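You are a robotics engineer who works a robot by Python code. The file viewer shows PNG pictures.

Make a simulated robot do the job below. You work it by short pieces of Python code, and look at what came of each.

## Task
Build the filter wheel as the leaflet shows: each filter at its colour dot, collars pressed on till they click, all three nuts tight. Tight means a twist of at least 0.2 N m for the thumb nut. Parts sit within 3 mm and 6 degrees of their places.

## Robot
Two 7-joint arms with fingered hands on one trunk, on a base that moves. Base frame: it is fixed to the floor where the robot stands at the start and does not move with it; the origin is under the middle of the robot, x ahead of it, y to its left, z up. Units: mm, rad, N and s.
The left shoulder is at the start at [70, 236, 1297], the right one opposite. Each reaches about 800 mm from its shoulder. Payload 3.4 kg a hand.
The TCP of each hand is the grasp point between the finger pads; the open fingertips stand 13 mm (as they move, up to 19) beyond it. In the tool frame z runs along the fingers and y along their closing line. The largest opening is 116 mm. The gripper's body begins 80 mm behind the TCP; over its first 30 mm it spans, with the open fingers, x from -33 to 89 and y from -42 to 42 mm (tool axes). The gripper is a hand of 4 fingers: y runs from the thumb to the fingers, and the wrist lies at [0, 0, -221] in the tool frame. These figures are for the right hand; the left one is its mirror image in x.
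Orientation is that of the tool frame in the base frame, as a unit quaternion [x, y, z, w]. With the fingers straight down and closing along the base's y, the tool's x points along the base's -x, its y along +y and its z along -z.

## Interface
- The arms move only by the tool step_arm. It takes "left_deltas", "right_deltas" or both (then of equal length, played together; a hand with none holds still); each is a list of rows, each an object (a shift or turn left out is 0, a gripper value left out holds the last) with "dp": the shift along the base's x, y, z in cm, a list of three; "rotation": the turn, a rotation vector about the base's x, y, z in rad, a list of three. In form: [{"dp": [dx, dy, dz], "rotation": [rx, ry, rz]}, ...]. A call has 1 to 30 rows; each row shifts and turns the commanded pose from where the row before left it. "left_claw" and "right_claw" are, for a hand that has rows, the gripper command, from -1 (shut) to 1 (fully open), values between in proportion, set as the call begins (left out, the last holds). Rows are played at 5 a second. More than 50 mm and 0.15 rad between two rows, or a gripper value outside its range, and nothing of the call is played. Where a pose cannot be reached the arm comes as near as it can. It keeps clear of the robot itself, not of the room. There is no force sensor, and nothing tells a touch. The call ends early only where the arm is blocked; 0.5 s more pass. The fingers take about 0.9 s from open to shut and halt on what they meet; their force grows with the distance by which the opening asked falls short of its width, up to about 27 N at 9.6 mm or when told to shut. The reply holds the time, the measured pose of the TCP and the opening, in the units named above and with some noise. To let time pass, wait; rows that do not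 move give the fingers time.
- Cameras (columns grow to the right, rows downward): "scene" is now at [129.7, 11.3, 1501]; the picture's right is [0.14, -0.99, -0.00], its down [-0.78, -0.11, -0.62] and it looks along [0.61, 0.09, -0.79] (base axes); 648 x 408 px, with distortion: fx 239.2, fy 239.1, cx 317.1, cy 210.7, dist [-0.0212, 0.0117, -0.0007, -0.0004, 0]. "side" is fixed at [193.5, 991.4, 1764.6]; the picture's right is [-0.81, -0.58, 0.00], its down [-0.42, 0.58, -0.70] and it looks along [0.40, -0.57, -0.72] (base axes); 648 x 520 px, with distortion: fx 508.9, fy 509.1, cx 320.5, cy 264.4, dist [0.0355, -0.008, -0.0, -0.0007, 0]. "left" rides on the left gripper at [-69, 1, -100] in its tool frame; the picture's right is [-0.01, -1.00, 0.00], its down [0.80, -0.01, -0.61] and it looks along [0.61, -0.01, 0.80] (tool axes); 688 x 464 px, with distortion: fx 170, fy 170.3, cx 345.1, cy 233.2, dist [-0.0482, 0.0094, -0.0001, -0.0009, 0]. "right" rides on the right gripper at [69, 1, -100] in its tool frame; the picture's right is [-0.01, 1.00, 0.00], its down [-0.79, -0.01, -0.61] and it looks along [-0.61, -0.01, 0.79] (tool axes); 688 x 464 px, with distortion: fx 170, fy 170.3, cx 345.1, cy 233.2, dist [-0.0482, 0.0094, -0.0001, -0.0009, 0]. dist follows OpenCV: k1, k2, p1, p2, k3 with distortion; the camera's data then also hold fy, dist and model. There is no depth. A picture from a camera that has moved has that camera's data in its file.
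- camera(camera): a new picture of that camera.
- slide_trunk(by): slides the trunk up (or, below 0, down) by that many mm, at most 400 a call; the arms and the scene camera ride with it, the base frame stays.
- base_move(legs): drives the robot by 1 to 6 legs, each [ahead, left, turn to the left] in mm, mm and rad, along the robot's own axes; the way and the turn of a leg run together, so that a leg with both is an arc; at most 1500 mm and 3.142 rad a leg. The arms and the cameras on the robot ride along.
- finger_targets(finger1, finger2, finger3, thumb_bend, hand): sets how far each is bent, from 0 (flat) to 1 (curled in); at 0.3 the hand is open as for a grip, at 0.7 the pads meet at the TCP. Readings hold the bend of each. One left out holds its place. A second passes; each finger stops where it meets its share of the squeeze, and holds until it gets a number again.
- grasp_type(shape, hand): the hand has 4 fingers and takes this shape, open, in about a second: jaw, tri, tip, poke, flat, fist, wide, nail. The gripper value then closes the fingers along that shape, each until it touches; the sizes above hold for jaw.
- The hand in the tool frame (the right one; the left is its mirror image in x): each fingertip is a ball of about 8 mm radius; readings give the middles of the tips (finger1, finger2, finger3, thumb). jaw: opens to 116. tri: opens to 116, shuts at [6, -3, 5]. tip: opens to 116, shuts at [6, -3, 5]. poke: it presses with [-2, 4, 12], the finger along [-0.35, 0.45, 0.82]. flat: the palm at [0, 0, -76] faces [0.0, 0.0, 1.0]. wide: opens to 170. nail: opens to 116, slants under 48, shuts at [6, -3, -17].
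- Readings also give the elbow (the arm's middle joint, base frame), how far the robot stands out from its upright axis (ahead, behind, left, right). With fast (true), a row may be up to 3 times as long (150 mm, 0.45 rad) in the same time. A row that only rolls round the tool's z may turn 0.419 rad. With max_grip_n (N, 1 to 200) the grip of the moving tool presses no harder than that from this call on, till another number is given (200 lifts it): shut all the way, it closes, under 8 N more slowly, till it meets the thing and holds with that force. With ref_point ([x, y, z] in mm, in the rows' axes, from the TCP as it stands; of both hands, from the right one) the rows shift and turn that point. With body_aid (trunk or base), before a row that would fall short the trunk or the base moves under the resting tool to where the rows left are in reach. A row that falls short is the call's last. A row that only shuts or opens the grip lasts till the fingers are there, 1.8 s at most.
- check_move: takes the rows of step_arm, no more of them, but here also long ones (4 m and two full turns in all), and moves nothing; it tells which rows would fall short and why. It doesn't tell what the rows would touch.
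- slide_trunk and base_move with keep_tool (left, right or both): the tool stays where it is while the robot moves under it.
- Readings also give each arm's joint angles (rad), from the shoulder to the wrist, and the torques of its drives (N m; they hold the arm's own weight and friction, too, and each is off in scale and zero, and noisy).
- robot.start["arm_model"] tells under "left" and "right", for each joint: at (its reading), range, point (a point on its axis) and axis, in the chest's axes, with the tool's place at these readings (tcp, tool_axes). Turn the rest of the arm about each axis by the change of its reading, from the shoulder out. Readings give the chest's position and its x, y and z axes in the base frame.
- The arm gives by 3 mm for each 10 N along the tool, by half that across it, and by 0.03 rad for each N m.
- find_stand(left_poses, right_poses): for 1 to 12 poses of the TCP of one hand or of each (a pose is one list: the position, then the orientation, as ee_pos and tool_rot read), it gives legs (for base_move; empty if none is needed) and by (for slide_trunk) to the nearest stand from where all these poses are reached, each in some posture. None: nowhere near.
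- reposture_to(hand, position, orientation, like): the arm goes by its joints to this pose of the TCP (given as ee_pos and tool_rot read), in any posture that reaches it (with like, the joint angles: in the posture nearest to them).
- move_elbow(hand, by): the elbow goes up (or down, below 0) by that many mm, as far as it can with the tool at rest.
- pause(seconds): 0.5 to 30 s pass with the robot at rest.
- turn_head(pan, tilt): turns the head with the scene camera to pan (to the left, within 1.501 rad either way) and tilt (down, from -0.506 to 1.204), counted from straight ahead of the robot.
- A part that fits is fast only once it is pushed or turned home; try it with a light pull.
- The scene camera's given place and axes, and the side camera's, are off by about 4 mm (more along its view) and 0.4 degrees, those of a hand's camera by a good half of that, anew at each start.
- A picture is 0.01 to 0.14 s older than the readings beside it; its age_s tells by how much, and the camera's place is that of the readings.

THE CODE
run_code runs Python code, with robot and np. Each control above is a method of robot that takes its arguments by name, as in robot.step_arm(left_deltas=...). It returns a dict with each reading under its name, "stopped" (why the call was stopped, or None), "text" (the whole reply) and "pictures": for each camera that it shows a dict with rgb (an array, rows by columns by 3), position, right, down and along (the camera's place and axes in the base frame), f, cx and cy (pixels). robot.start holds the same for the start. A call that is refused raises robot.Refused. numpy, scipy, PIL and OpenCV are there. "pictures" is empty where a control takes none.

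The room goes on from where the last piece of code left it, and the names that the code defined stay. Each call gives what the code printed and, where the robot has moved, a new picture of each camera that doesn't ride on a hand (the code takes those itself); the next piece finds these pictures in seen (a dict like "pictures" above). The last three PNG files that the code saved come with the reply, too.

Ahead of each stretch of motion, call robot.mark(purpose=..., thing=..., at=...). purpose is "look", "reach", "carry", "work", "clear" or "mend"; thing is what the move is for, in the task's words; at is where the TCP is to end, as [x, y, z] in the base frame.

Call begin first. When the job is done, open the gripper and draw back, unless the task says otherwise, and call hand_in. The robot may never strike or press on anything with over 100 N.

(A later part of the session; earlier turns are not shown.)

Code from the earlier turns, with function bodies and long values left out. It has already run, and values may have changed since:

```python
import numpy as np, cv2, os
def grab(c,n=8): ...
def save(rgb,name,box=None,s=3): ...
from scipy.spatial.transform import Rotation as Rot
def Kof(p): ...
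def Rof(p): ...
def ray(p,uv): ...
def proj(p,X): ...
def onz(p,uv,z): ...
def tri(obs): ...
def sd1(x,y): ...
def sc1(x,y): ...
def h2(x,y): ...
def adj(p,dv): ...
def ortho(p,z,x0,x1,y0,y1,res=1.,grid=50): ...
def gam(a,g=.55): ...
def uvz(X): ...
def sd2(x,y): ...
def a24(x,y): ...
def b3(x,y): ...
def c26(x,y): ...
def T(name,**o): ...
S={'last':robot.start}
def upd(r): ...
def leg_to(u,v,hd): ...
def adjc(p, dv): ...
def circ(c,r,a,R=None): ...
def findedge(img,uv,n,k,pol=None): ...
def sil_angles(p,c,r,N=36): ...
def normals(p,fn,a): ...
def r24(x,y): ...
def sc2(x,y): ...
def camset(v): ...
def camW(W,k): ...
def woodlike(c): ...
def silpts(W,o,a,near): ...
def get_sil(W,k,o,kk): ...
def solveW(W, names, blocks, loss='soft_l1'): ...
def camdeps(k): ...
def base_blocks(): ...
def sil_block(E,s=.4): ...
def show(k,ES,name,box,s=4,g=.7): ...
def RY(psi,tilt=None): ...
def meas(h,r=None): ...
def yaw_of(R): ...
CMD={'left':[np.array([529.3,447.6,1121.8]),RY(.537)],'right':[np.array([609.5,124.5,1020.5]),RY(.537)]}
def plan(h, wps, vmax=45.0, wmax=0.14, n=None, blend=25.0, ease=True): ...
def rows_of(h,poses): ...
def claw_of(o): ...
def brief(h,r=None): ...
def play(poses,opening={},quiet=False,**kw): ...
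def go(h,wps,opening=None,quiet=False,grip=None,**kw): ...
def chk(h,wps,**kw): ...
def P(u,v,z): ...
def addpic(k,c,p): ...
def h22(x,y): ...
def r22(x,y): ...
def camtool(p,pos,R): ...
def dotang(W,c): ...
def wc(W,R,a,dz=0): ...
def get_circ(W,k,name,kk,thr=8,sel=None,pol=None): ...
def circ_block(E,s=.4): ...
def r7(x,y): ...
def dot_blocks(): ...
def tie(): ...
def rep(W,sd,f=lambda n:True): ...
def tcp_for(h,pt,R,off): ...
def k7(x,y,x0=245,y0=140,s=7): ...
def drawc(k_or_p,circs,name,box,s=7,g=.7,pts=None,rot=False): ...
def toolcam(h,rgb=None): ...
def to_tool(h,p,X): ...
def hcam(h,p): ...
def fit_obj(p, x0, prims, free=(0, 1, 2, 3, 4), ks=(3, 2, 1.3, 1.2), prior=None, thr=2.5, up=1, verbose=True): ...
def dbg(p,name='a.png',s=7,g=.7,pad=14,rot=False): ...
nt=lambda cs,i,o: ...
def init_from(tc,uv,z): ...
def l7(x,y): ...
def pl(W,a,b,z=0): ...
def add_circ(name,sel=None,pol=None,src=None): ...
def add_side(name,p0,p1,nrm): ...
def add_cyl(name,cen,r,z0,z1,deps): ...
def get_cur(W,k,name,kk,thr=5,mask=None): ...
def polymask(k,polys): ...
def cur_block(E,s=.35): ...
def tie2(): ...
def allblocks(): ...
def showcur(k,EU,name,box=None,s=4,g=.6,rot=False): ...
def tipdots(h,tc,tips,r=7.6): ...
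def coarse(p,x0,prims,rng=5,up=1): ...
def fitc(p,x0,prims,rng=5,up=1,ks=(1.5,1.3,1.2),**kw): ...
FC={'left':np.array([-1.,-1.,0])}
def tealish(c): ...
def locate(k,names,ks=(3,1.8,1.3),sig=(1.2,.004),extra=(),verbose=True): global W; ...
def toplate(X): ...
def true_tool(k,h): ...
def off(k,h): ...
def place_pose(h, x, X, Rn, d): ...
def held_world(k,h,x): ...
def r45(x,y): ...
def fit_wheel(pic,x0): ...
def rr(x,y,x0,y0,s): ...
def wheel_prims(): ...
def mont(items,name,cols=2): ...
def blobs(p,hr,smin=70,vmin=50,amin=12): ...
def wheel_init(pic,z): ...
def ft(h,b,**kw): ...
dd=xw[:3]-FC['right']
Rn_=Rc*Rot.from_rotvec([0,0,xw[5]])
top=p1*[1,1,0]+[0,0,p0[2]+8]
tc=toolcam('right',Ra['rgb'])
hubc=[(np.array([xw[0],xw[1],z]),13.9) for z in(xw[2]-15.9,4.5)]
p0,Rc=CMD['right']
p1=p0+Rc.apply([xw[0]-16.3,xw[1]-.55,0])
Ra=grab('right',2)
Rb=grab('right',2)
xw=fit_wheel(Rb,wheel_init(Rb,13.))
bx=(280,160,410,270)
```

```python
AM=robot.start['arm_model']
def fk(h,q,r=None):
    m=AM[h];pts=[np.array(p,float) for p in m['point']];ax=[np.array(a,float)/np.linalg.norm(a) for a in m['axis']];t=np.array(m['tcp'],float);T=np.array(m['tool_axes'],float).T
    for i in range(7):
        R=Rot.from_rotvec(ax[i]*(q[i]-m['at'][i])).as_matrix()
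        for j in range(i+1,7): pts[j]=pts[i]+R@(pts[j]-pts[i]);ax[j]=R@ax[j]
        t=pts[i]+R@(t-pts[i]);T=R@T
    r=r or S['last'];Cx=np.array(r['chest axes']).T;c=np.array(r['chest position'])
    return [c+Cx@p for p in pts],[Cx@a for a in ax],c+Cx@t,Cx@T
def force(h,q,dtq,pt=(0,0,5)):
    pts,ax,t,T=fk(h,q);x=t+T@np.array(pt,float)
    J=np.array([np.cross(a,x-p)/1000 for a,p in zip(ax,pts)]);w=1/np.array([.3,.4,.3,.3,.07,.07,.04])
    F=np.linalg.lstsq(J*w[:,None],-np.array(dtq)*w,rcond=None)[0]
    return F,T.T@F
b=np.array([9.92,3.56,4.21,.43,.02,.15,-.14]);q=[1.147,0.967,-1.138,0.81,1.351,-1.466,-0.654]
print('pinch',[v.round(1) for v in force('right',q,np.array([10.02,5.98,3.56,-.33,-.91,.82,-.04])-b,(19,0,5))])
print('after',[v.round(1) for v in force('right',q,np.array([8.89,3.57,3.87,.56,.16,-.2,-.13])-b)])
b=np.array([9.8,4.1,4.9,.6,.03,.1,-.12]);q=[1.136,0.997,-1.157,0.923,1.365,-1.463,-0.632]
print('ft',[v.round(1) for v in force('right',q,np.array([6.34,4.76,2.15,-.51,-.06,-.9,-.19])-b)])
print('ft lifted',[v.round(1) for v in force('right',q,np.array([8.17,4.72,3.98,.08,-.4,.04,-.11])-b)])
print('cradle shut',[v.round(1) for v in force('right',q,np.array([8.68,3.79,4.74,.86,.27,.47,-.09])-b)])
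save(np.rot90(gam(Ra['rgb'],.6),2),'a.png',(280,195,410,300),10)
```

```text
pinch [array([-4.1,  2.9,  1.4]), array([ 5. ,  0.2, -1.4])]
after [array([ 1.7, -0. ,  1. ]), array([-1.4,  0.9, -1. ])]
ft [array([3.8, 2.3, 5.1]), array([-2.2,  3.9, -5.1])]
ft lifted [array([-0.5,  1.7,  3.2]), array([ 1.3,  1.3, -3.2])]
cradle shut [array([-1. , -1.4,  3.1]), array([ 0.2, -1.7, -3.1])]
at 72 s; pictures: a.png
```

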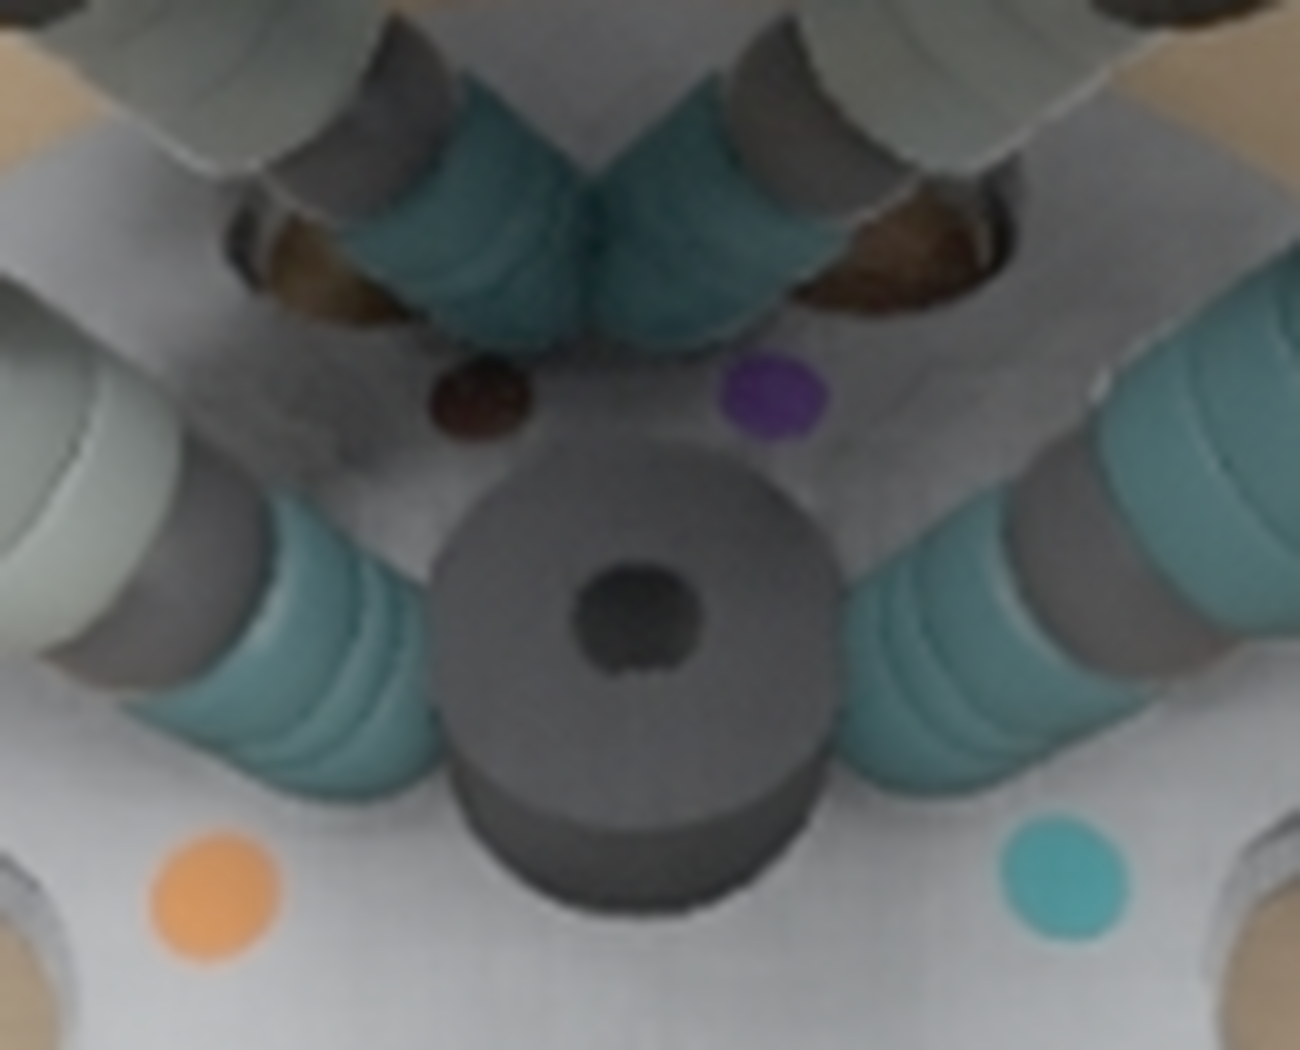

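```python
p0,Rc=CMD['right'];dd=xw[:3]-FC['right']
Rn_=Rc*Rot.from_rotvec([0,0,xw[5]]);p1=p0+Rc.apply([dd[0],dd[1],dd[2]-13.7])
robot.mark(purpose='mend',thing='wheel',at=[float(x) for x in p1])
r=play({'right':[(p0+[0,0,7],Rc),(p0+[0,0,13],Rc)]},quiet=True)
top=p1*[1,1,0]+[0,0,p0[2]+12]
r=play({'right':[(top*.5+(p0+[0,0,13])*.5,Rn_),(top,Rn_),(top*.5+p1*.5,Rn_),(p1+[0,0,2],Rn_),(p1,Rn_)]},{'right':9},max_grip_n=200)
Ra=grab('right',3);xw=fit_wheel(Ra,wheel_init(Ra,13.2))
tc=toolcam('right',Ra['rgb'])
drawc(tc,[],'b.png',(280,160,410,270),10,pts=tipdots('right',tc,[FC['right']+(a,b,5) for a in(-19,19) for b in(-12.5,12.5)]))
```

```text
right t 74.1 pos [ 930.8 -167.8  874.7] err [-0.3 -3.2 -0.1] rerr [-0.001  0.006 -0.002] yaw -0.468 open 7.7 
  q [1.122, 1.004, -1.126, 0.864, 1.356, -1.468, -0.747] tq [9.45, 3.88, 4.36, 0.9, 0.28, 0.09, -0.11] 
  elbow [637.8, -242.3, 1137.0] tips [[19.4, 12.5, 5.4], [-18.7, 11.4, 3.4], [-18.7, -12.2, 5.8], [19.5, -13.0, 4.9]] [0.67, 0.67, 0.66, 0.67]
fit [-1.871 -2.629 12.946 -0.002 -0.01  -0.001] sd [0.017 0.028 0.038 0.001 0.001 0.001] n [28, 30, 45, 44, 32, 37, 22, 80, 16] med px 0.095
at 74 s; pictures: scene, side, a.png, b.png
```

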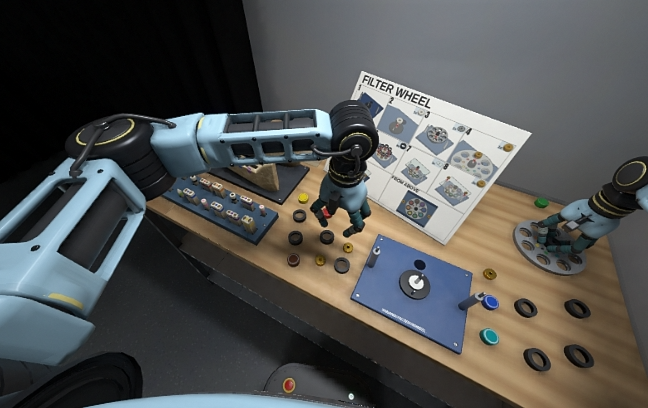

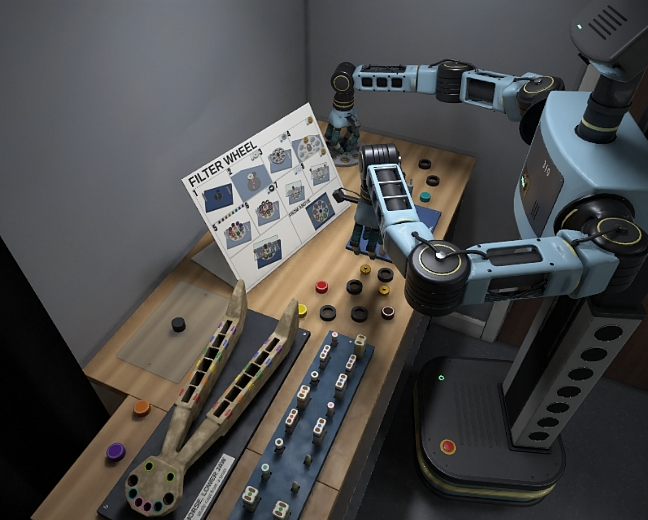

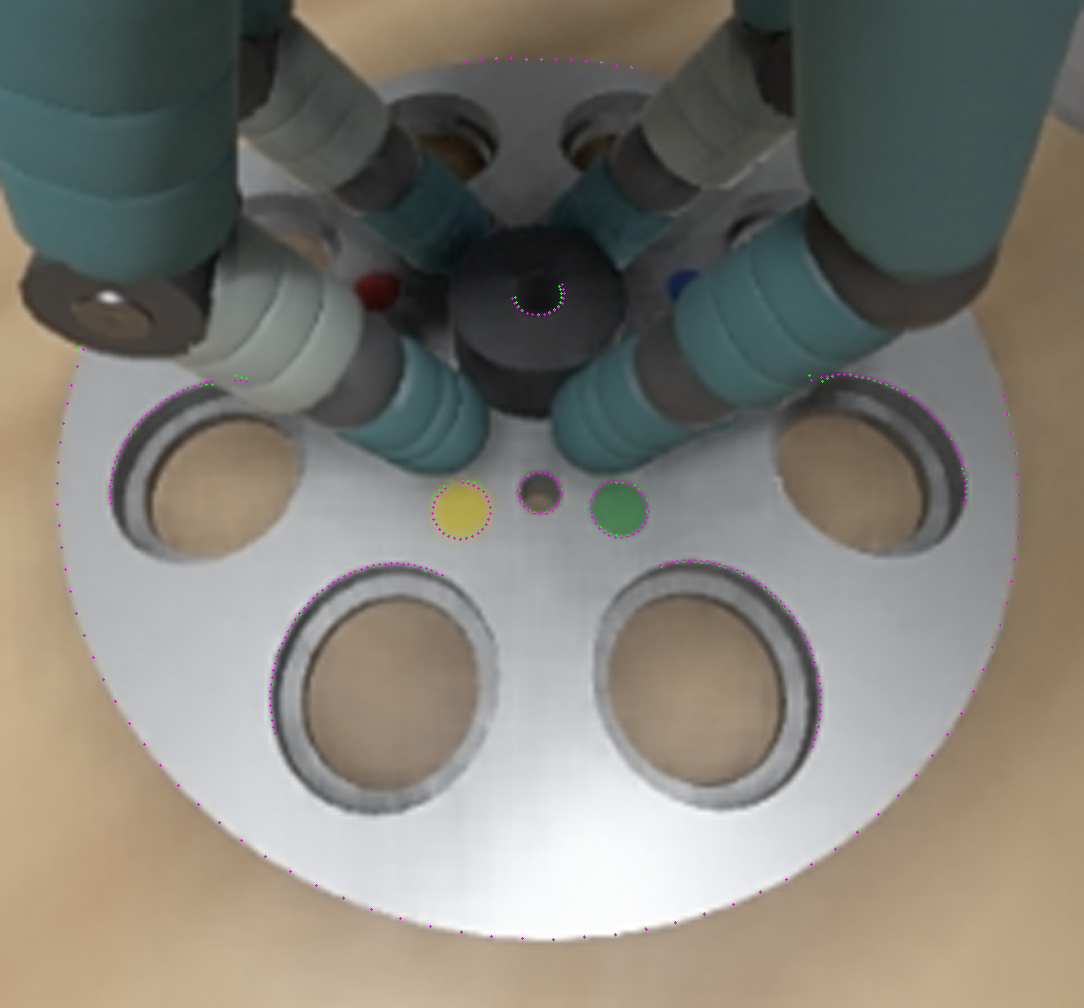

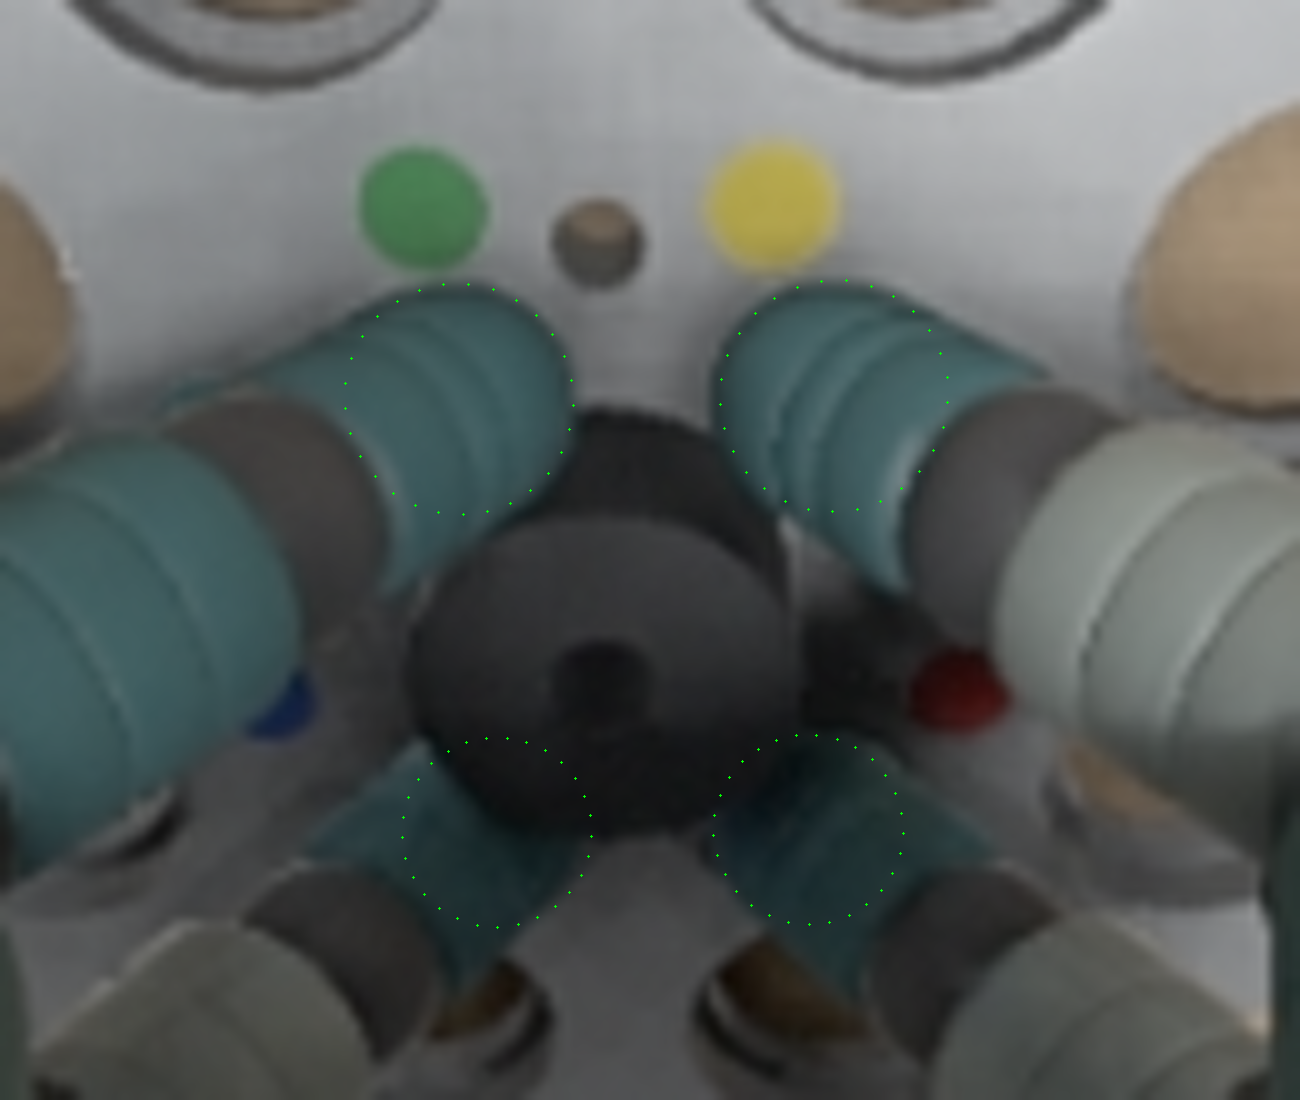

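```python
p0,Rc=CMD['right'];p1=p0+Rc.apply([xw[0]+2.2,xw[1]-.4,0])
r=play({'right':[(p1,Rc)]})
Ra=grab('right',2);xw=fit_wheel(Ra,wheel_init(Ra,13.1))
b0=np.array(r['right_joint torques'])
ft('right',.705)
Ra=grab('right',2);xw=fit_wheel(Ra,wheel_init(Ra,13.1))
def frc(h,b,pt=(0,0,5)): r=S['last'];print('  force (tool)',force(h,r[h+'_joint angles'],np.array(r[h+'_joint torques'])-b,pt)[1].round(1))
frc('right',b0)
```

```text
right t 74.8 pos [ 928.7 -166.7  873.8] err [-0.7  0.5 -1. ] rerr [-0.001  0.006 -0.002] yaw -0.468 open 8.1 
  q [1.115, 1.016, -1.124, 0.881, 1.36, -1.466, -0.744] tq [9.48, 4.41, 4.72, 0.3, 0.19, 0.04, -0.16] 
  elbow [634.2, -247.7, 1136.2] tips [[19.4, 12.5, 5.4], [-18.7, 11.4, 3.4], [-19.3, -12.6, 3.5], [19.5, -13.0, 4.9]] [0.67, 0.67, 0.67, 0.68]
fit [-2.441 -0.574 12.526 -0.001 -0.01   0.   ] sd [0.016 0.026 0.037 0.001 0.001 0.001] n [28, 30, 44, 44, 35, 37, 22, 80, 15] med px 0.079
right t 76.2 pos [ 928.9 -166.6  873.5] err [-0.5  0.6 -1.3] rerr [-0.001  0.006 -0.002] yaw -0.468 open 3.5 
  q [1.115, 1.016, -1.124, 0.88, 1.36, -1.466, -0.745] tq [9.36, 4.74, 4.72, 0.79, 0.17, -0.1, -0.12] 
  elbow [635.5, -248.8, 1136.5] tips [[19.3, 6.9, 5.5], [-19.3, 5.5, 4.3], [-18.8, -10.2, 3.7], [18.0, -9.5, 4.4]] [0.7, 0.71, 0.69, 0.68]
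fit [-2.26  -0.745 12.314 -0.    -0.01   0.   ] sd [0.016 0.026 0.038 0.001 0.001 0.001] n [28, 30, 44, 45, 34, 38, 22, 81, 19] med px 0.09
  force (tool) [-0.4  0.4  0.4]
at 76 s; pictures: scene, side, a.png
```

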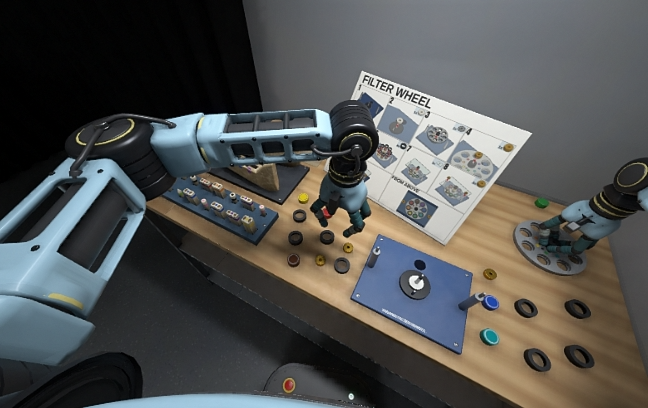

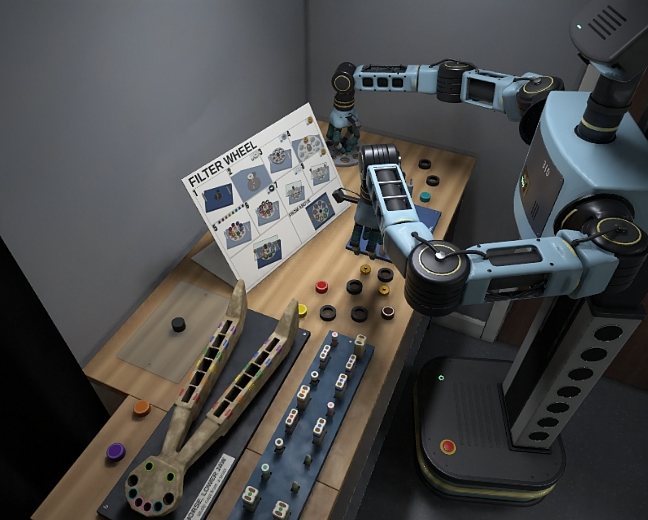

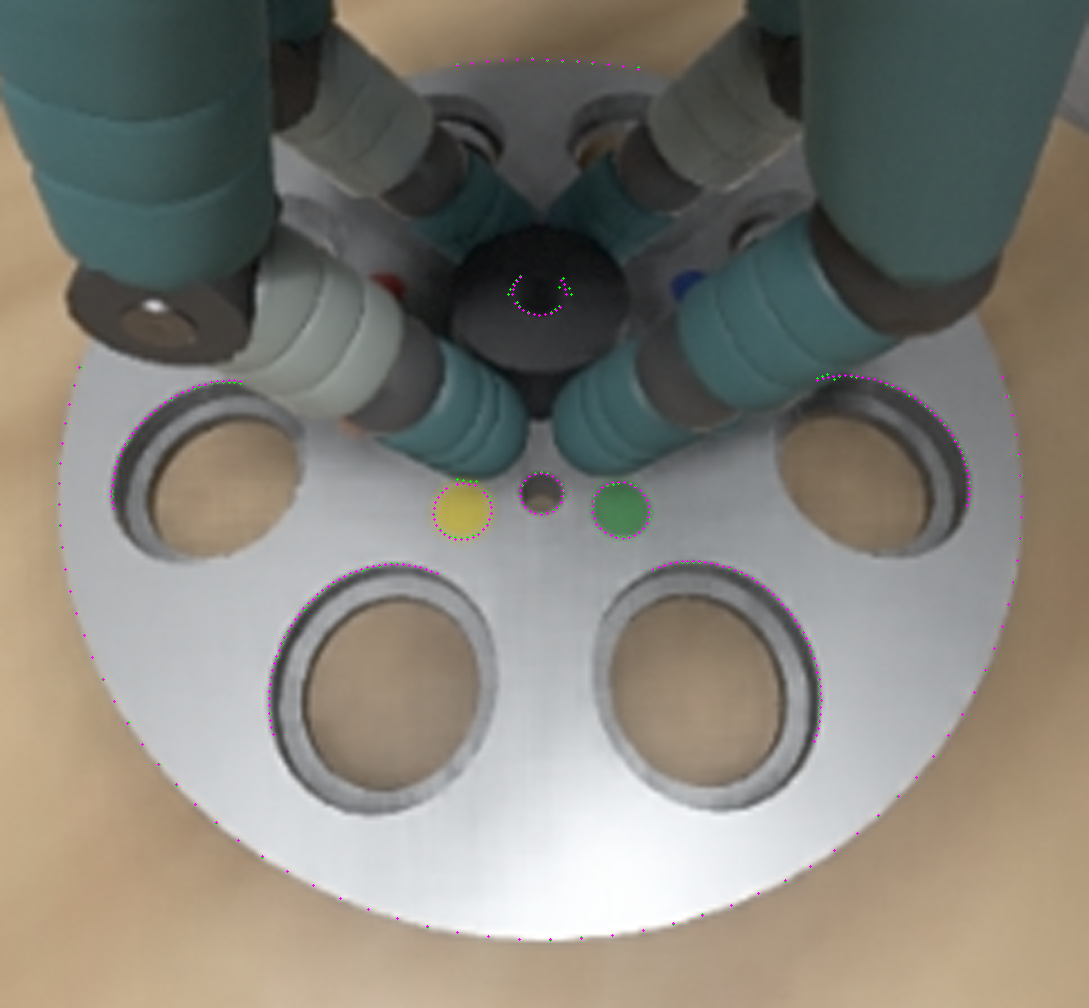

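```python
p1,Rc=CMD['right']
robot.mark(purpose='carry',thing='wheel',at=[613,57,903])
r=play({'right':[(p1+[0,0,5],Rc)]});frc('right',b0)
Rb=grab('right',2);xw=fit_wheel(Rb,wheel_init(Rb,14))
```

```text
right t 77.1 pos [ 929.7 -167.6  879.9] err [ 0.3 -0.4  0.1] rerr [-0.     0.008 -0.002] yaw -0.468 open 0.0 
  q [1.124, 1.019, -1.121, 0.885, 1.358, -1.478, -0.745] tq [9.56, 4.99, 4.65, 0.73, -0.05, 0.21, -0.1] 
  elbow [633.4, -246.5, 1138.3] tips [[19.3, 6.9, 5.5], [-19.1, 9.4, 4.8], [-18.4, -8.5, 5.0], [19.0, -7.0, 3.7]] [0.7, 0.69, 0.7, 0.71]
  force (tool) [ 1.2  0.1 -0.1]
fit [-1.381  1.645 17.517 -0.002 -0.01   0.154] sd [0.016 0.028 0.039 0.001 0.001 0.001] n [29, 29, 42, 44, 28, 40, 22, 80, 23] med px 0.089
at 77 s; pictures: scene, side, a.png
```

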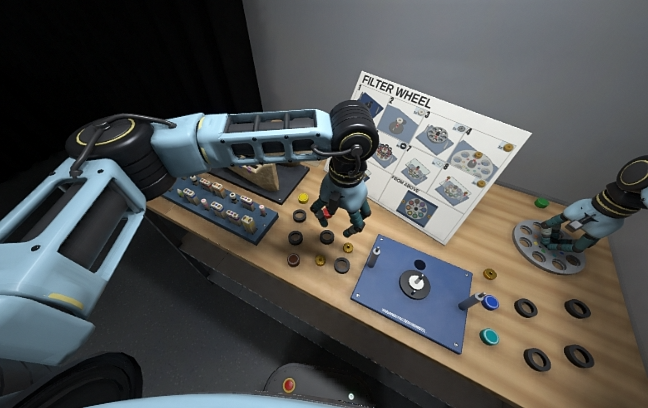

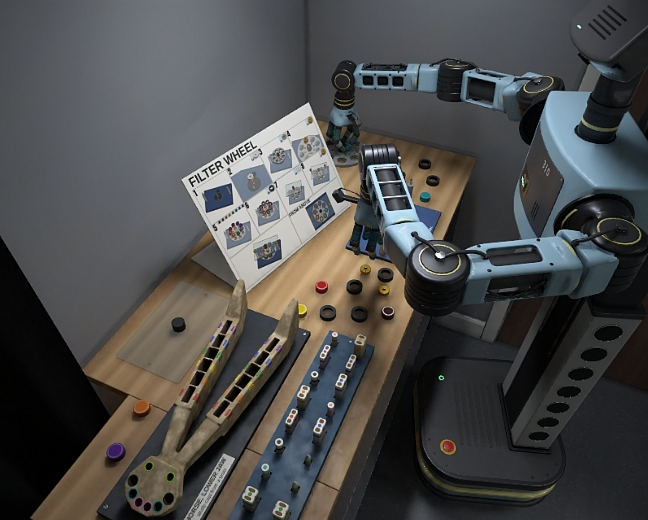

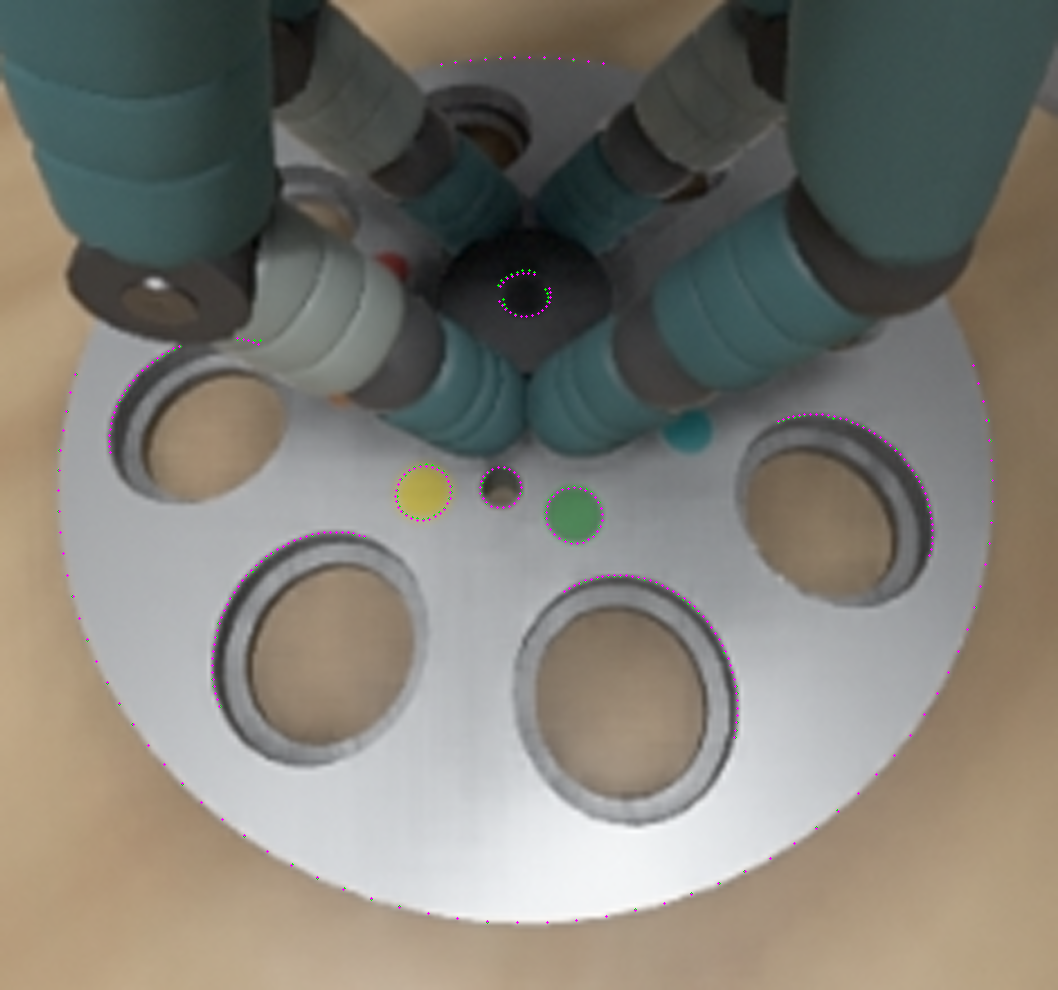

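```python
p0,Rc=CMD['right'];p1=p0+Rc.apply([xw[0]+2.0,xw[1]-.5,4.8])
robot.mark(purpose='mend',thing='wheel',at=[float(x) for x in p1])
r=play({'right':[(p1,Rc)]});frc('right',b0)
Ra=grab('right',1);xw=fit_wheel(Ra,wheel_init(Ra,13.1))
ft('right',.715);frc('right',b0)
Ra=grab('right',1);xw=fit_wheel(Ra,wheel_init(Ra,13.1))
```

```text
right t 78.0 pos [ 929.2 -167.   874.8] err [-0.2 -1.1 -0.2] rerr [0.001 0.006 0.   ] yaw -0.466 open 0.8 
  q [1.119, 1.012, -1.121, 0.874, 1.356, -1.47, -0.747] tq [8.68, 2.77, 4.2, 1.15, 0.52, 0.04, -0.09] 
  elbow [633.7, -245.9, 1135.3] tips [[19.3, 6.9, 5.5], [-18.7, 7.5, 4.8], [-18.9, -7.3, 5.1], [19.5, -8.3, 5.5]] [0.7, 0.7, 0.7, 0.7]
  force (tool) [-1.2 -1.2 -2.2]
fit [-1.304  1.063 13.881 -0.001 -0.01   0.153] sd [0.016 0.028 0.037 0.001 0.001 0.001] n [29, 30, 44, 45, 21, 40, 22, 81, 16] med px 0.093
right t 79.2 pos [ 929.1 -166.7  874.7] err [-0.3 -0.8 -0.3] rerr [0.001 0.006 0.   ] yaw -0.466 open 2.3 
  q [1.117, 1.012, -1.121, 0.878, 1.356, -1.468, -0.745] tq [9.41, 4.91, 4.45, 0.59, 0.03, -0.11, -0.11] 
  elbow [633.7, -245.9, 1135.3] tips [[19.0, 10.1, 5.9], [-19.2, 5.1, 5.4], [-18.9, -7.3, 5.1], [19.8, -7.5, 4.9]] [0.69, 0.71, 0.7, 0.7]
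  force (tool) [-0.   0.9  0.3]
fit [-1.133  1.386 13.399 -0.    -0.01   0.234] sd [0.016 0.027 0.045 0.001 0.001 0.001] n [28, 30, 43, 45, 20, 41, 22, 81, 20] med px 0.091
at 79 s; pictures: scene, side, a.png
```

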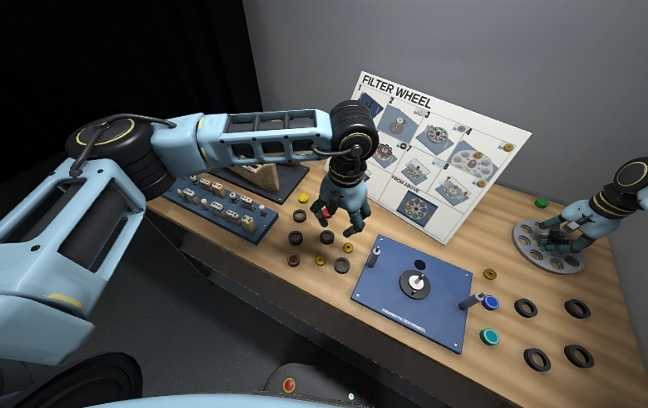

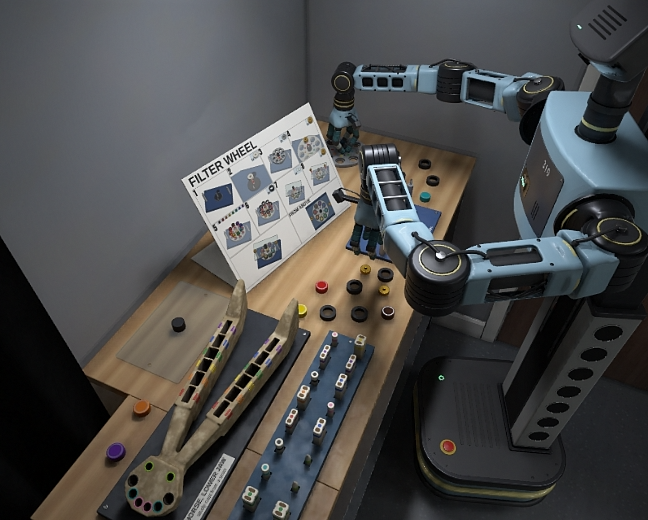

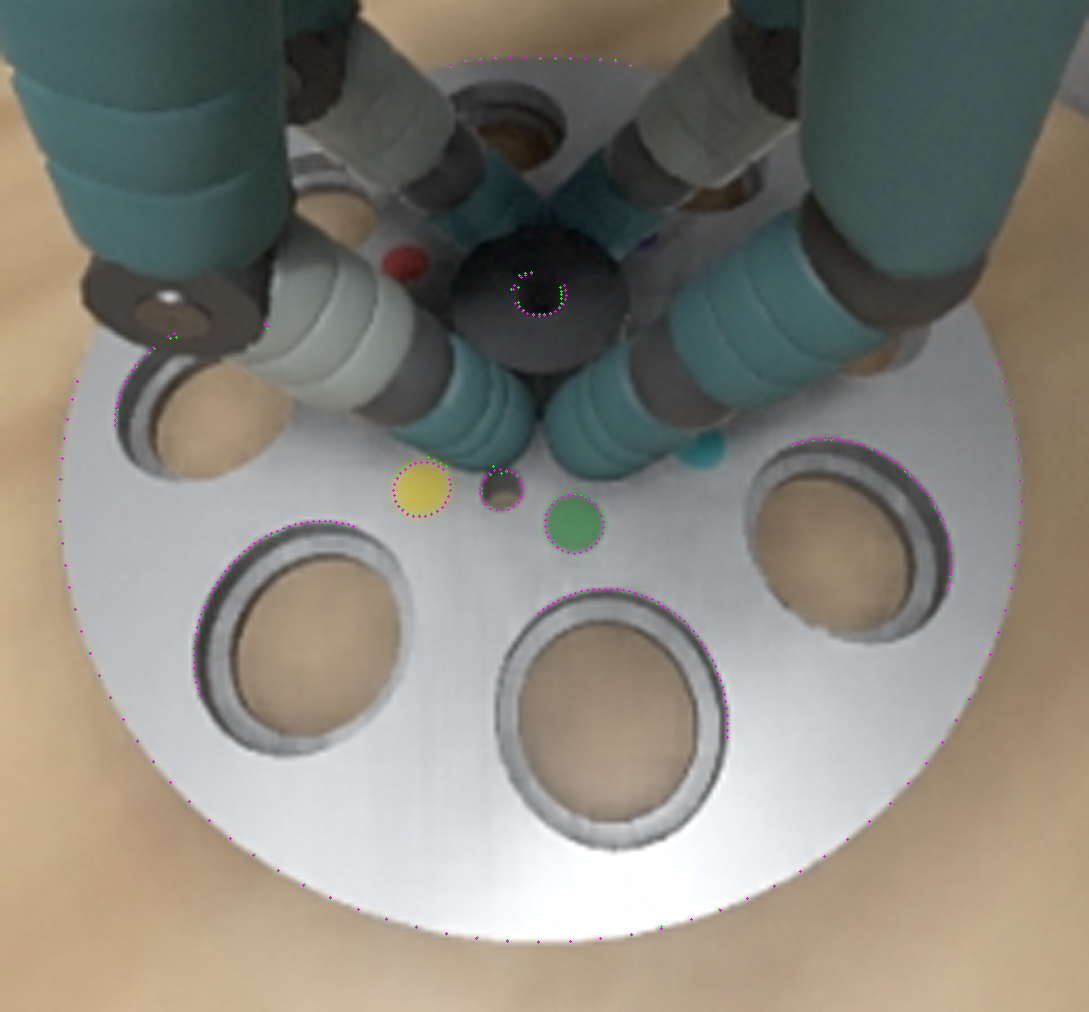

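```python
p1,Rc=CMD['right']
robot.mark(purpose='carry',thing='wheel',at=[613,57,903])
r=play({'right':[(p1+[0,0,12],Rc)]});frc('right',b0)
Rb=grab('right',1);print(Rb['age_s']);xw=fit_wheel(Rb,wheel_init(Rb,18))
```

```text
right t 80.1 pos [ 928.6 -165.1  887.1] err [-0.8  0.8  0.1] rerr [0.002 0.008 0.   ] yaw -0.466 open 3.7 
  q [1.133, 1.025, -1.114, 0.902, 1.353, -1.494, -0.735] tq [10.33, 3.88, 4.74, 0.3, 0.05, -0.03, -0.1] 
  elbow [633.6, -248.1, 1140.4] tips [[19.3, 11.9, 6.3], [-18.6, 5.8, 3.7], [-18.5, -6.9, 3.7], [19.3, -7.0, 4.2]] [0.67, 0.71, 0.71, 0.71]
  force (tool) [0.1 0.3 1.4]
0.024
fit [-1.157  1.444 25.006 -0.001 -0.007  0.283] sd [0.017 0.03  0.046 0.001 0.001 0.001] n [27, 28, 39, 41, 22, 38, 20, 81, 24] med px 0.089
at 80 s; pictures: scene, side, a.png
```

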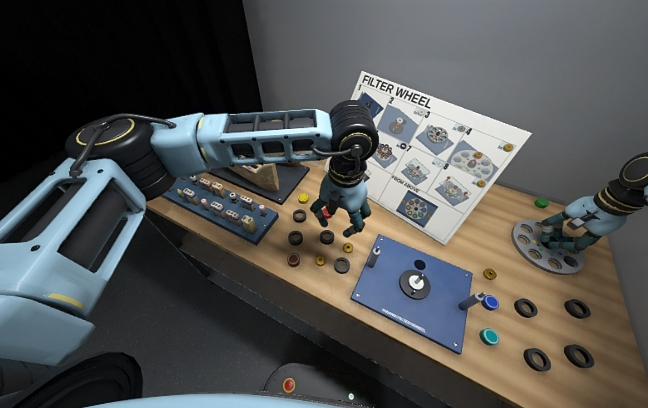

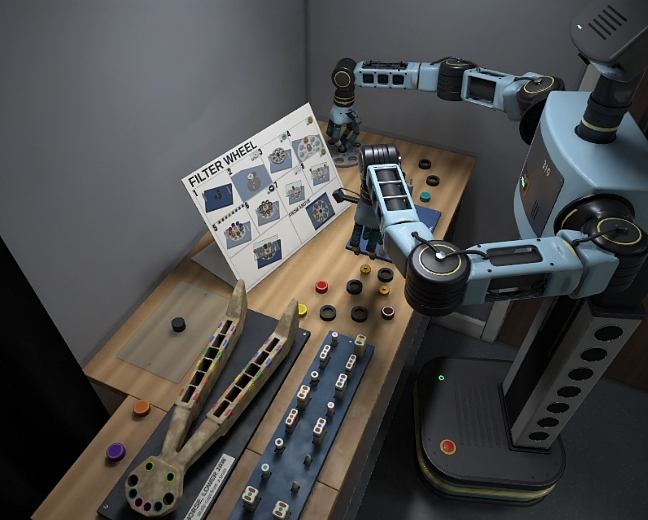

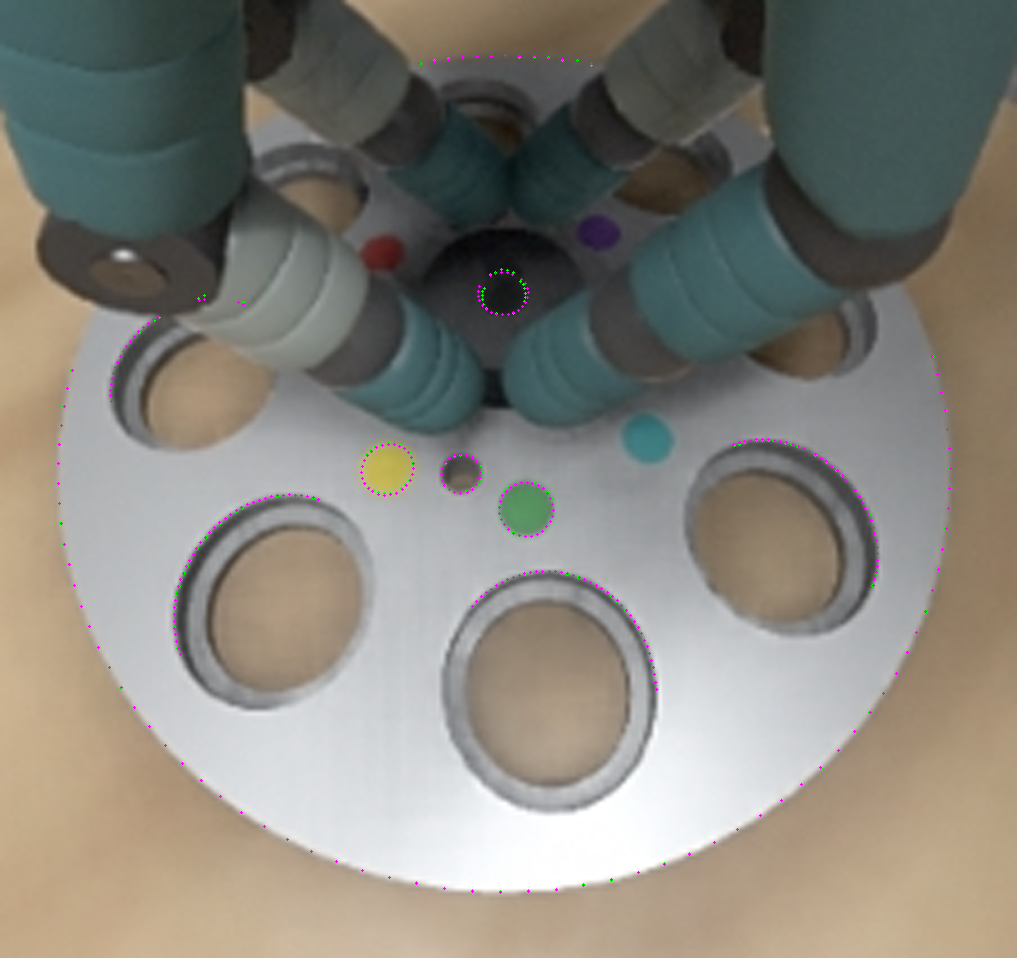

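```python
import inspect
from PIL import Image
for c in ['scene','side','right']:
    p=robot.camera(camera=c)['pictures'][c]
    Image.fromarray(p['rgb']).resize((p['rgb'].shape[1]*2,p['rgb'].shape[0]*2),Image.LANCZOS).save(f'now_{c}.png')
```

```text
at 80 s; pictures: now_scene.png, now_side.png, now_right.png
```

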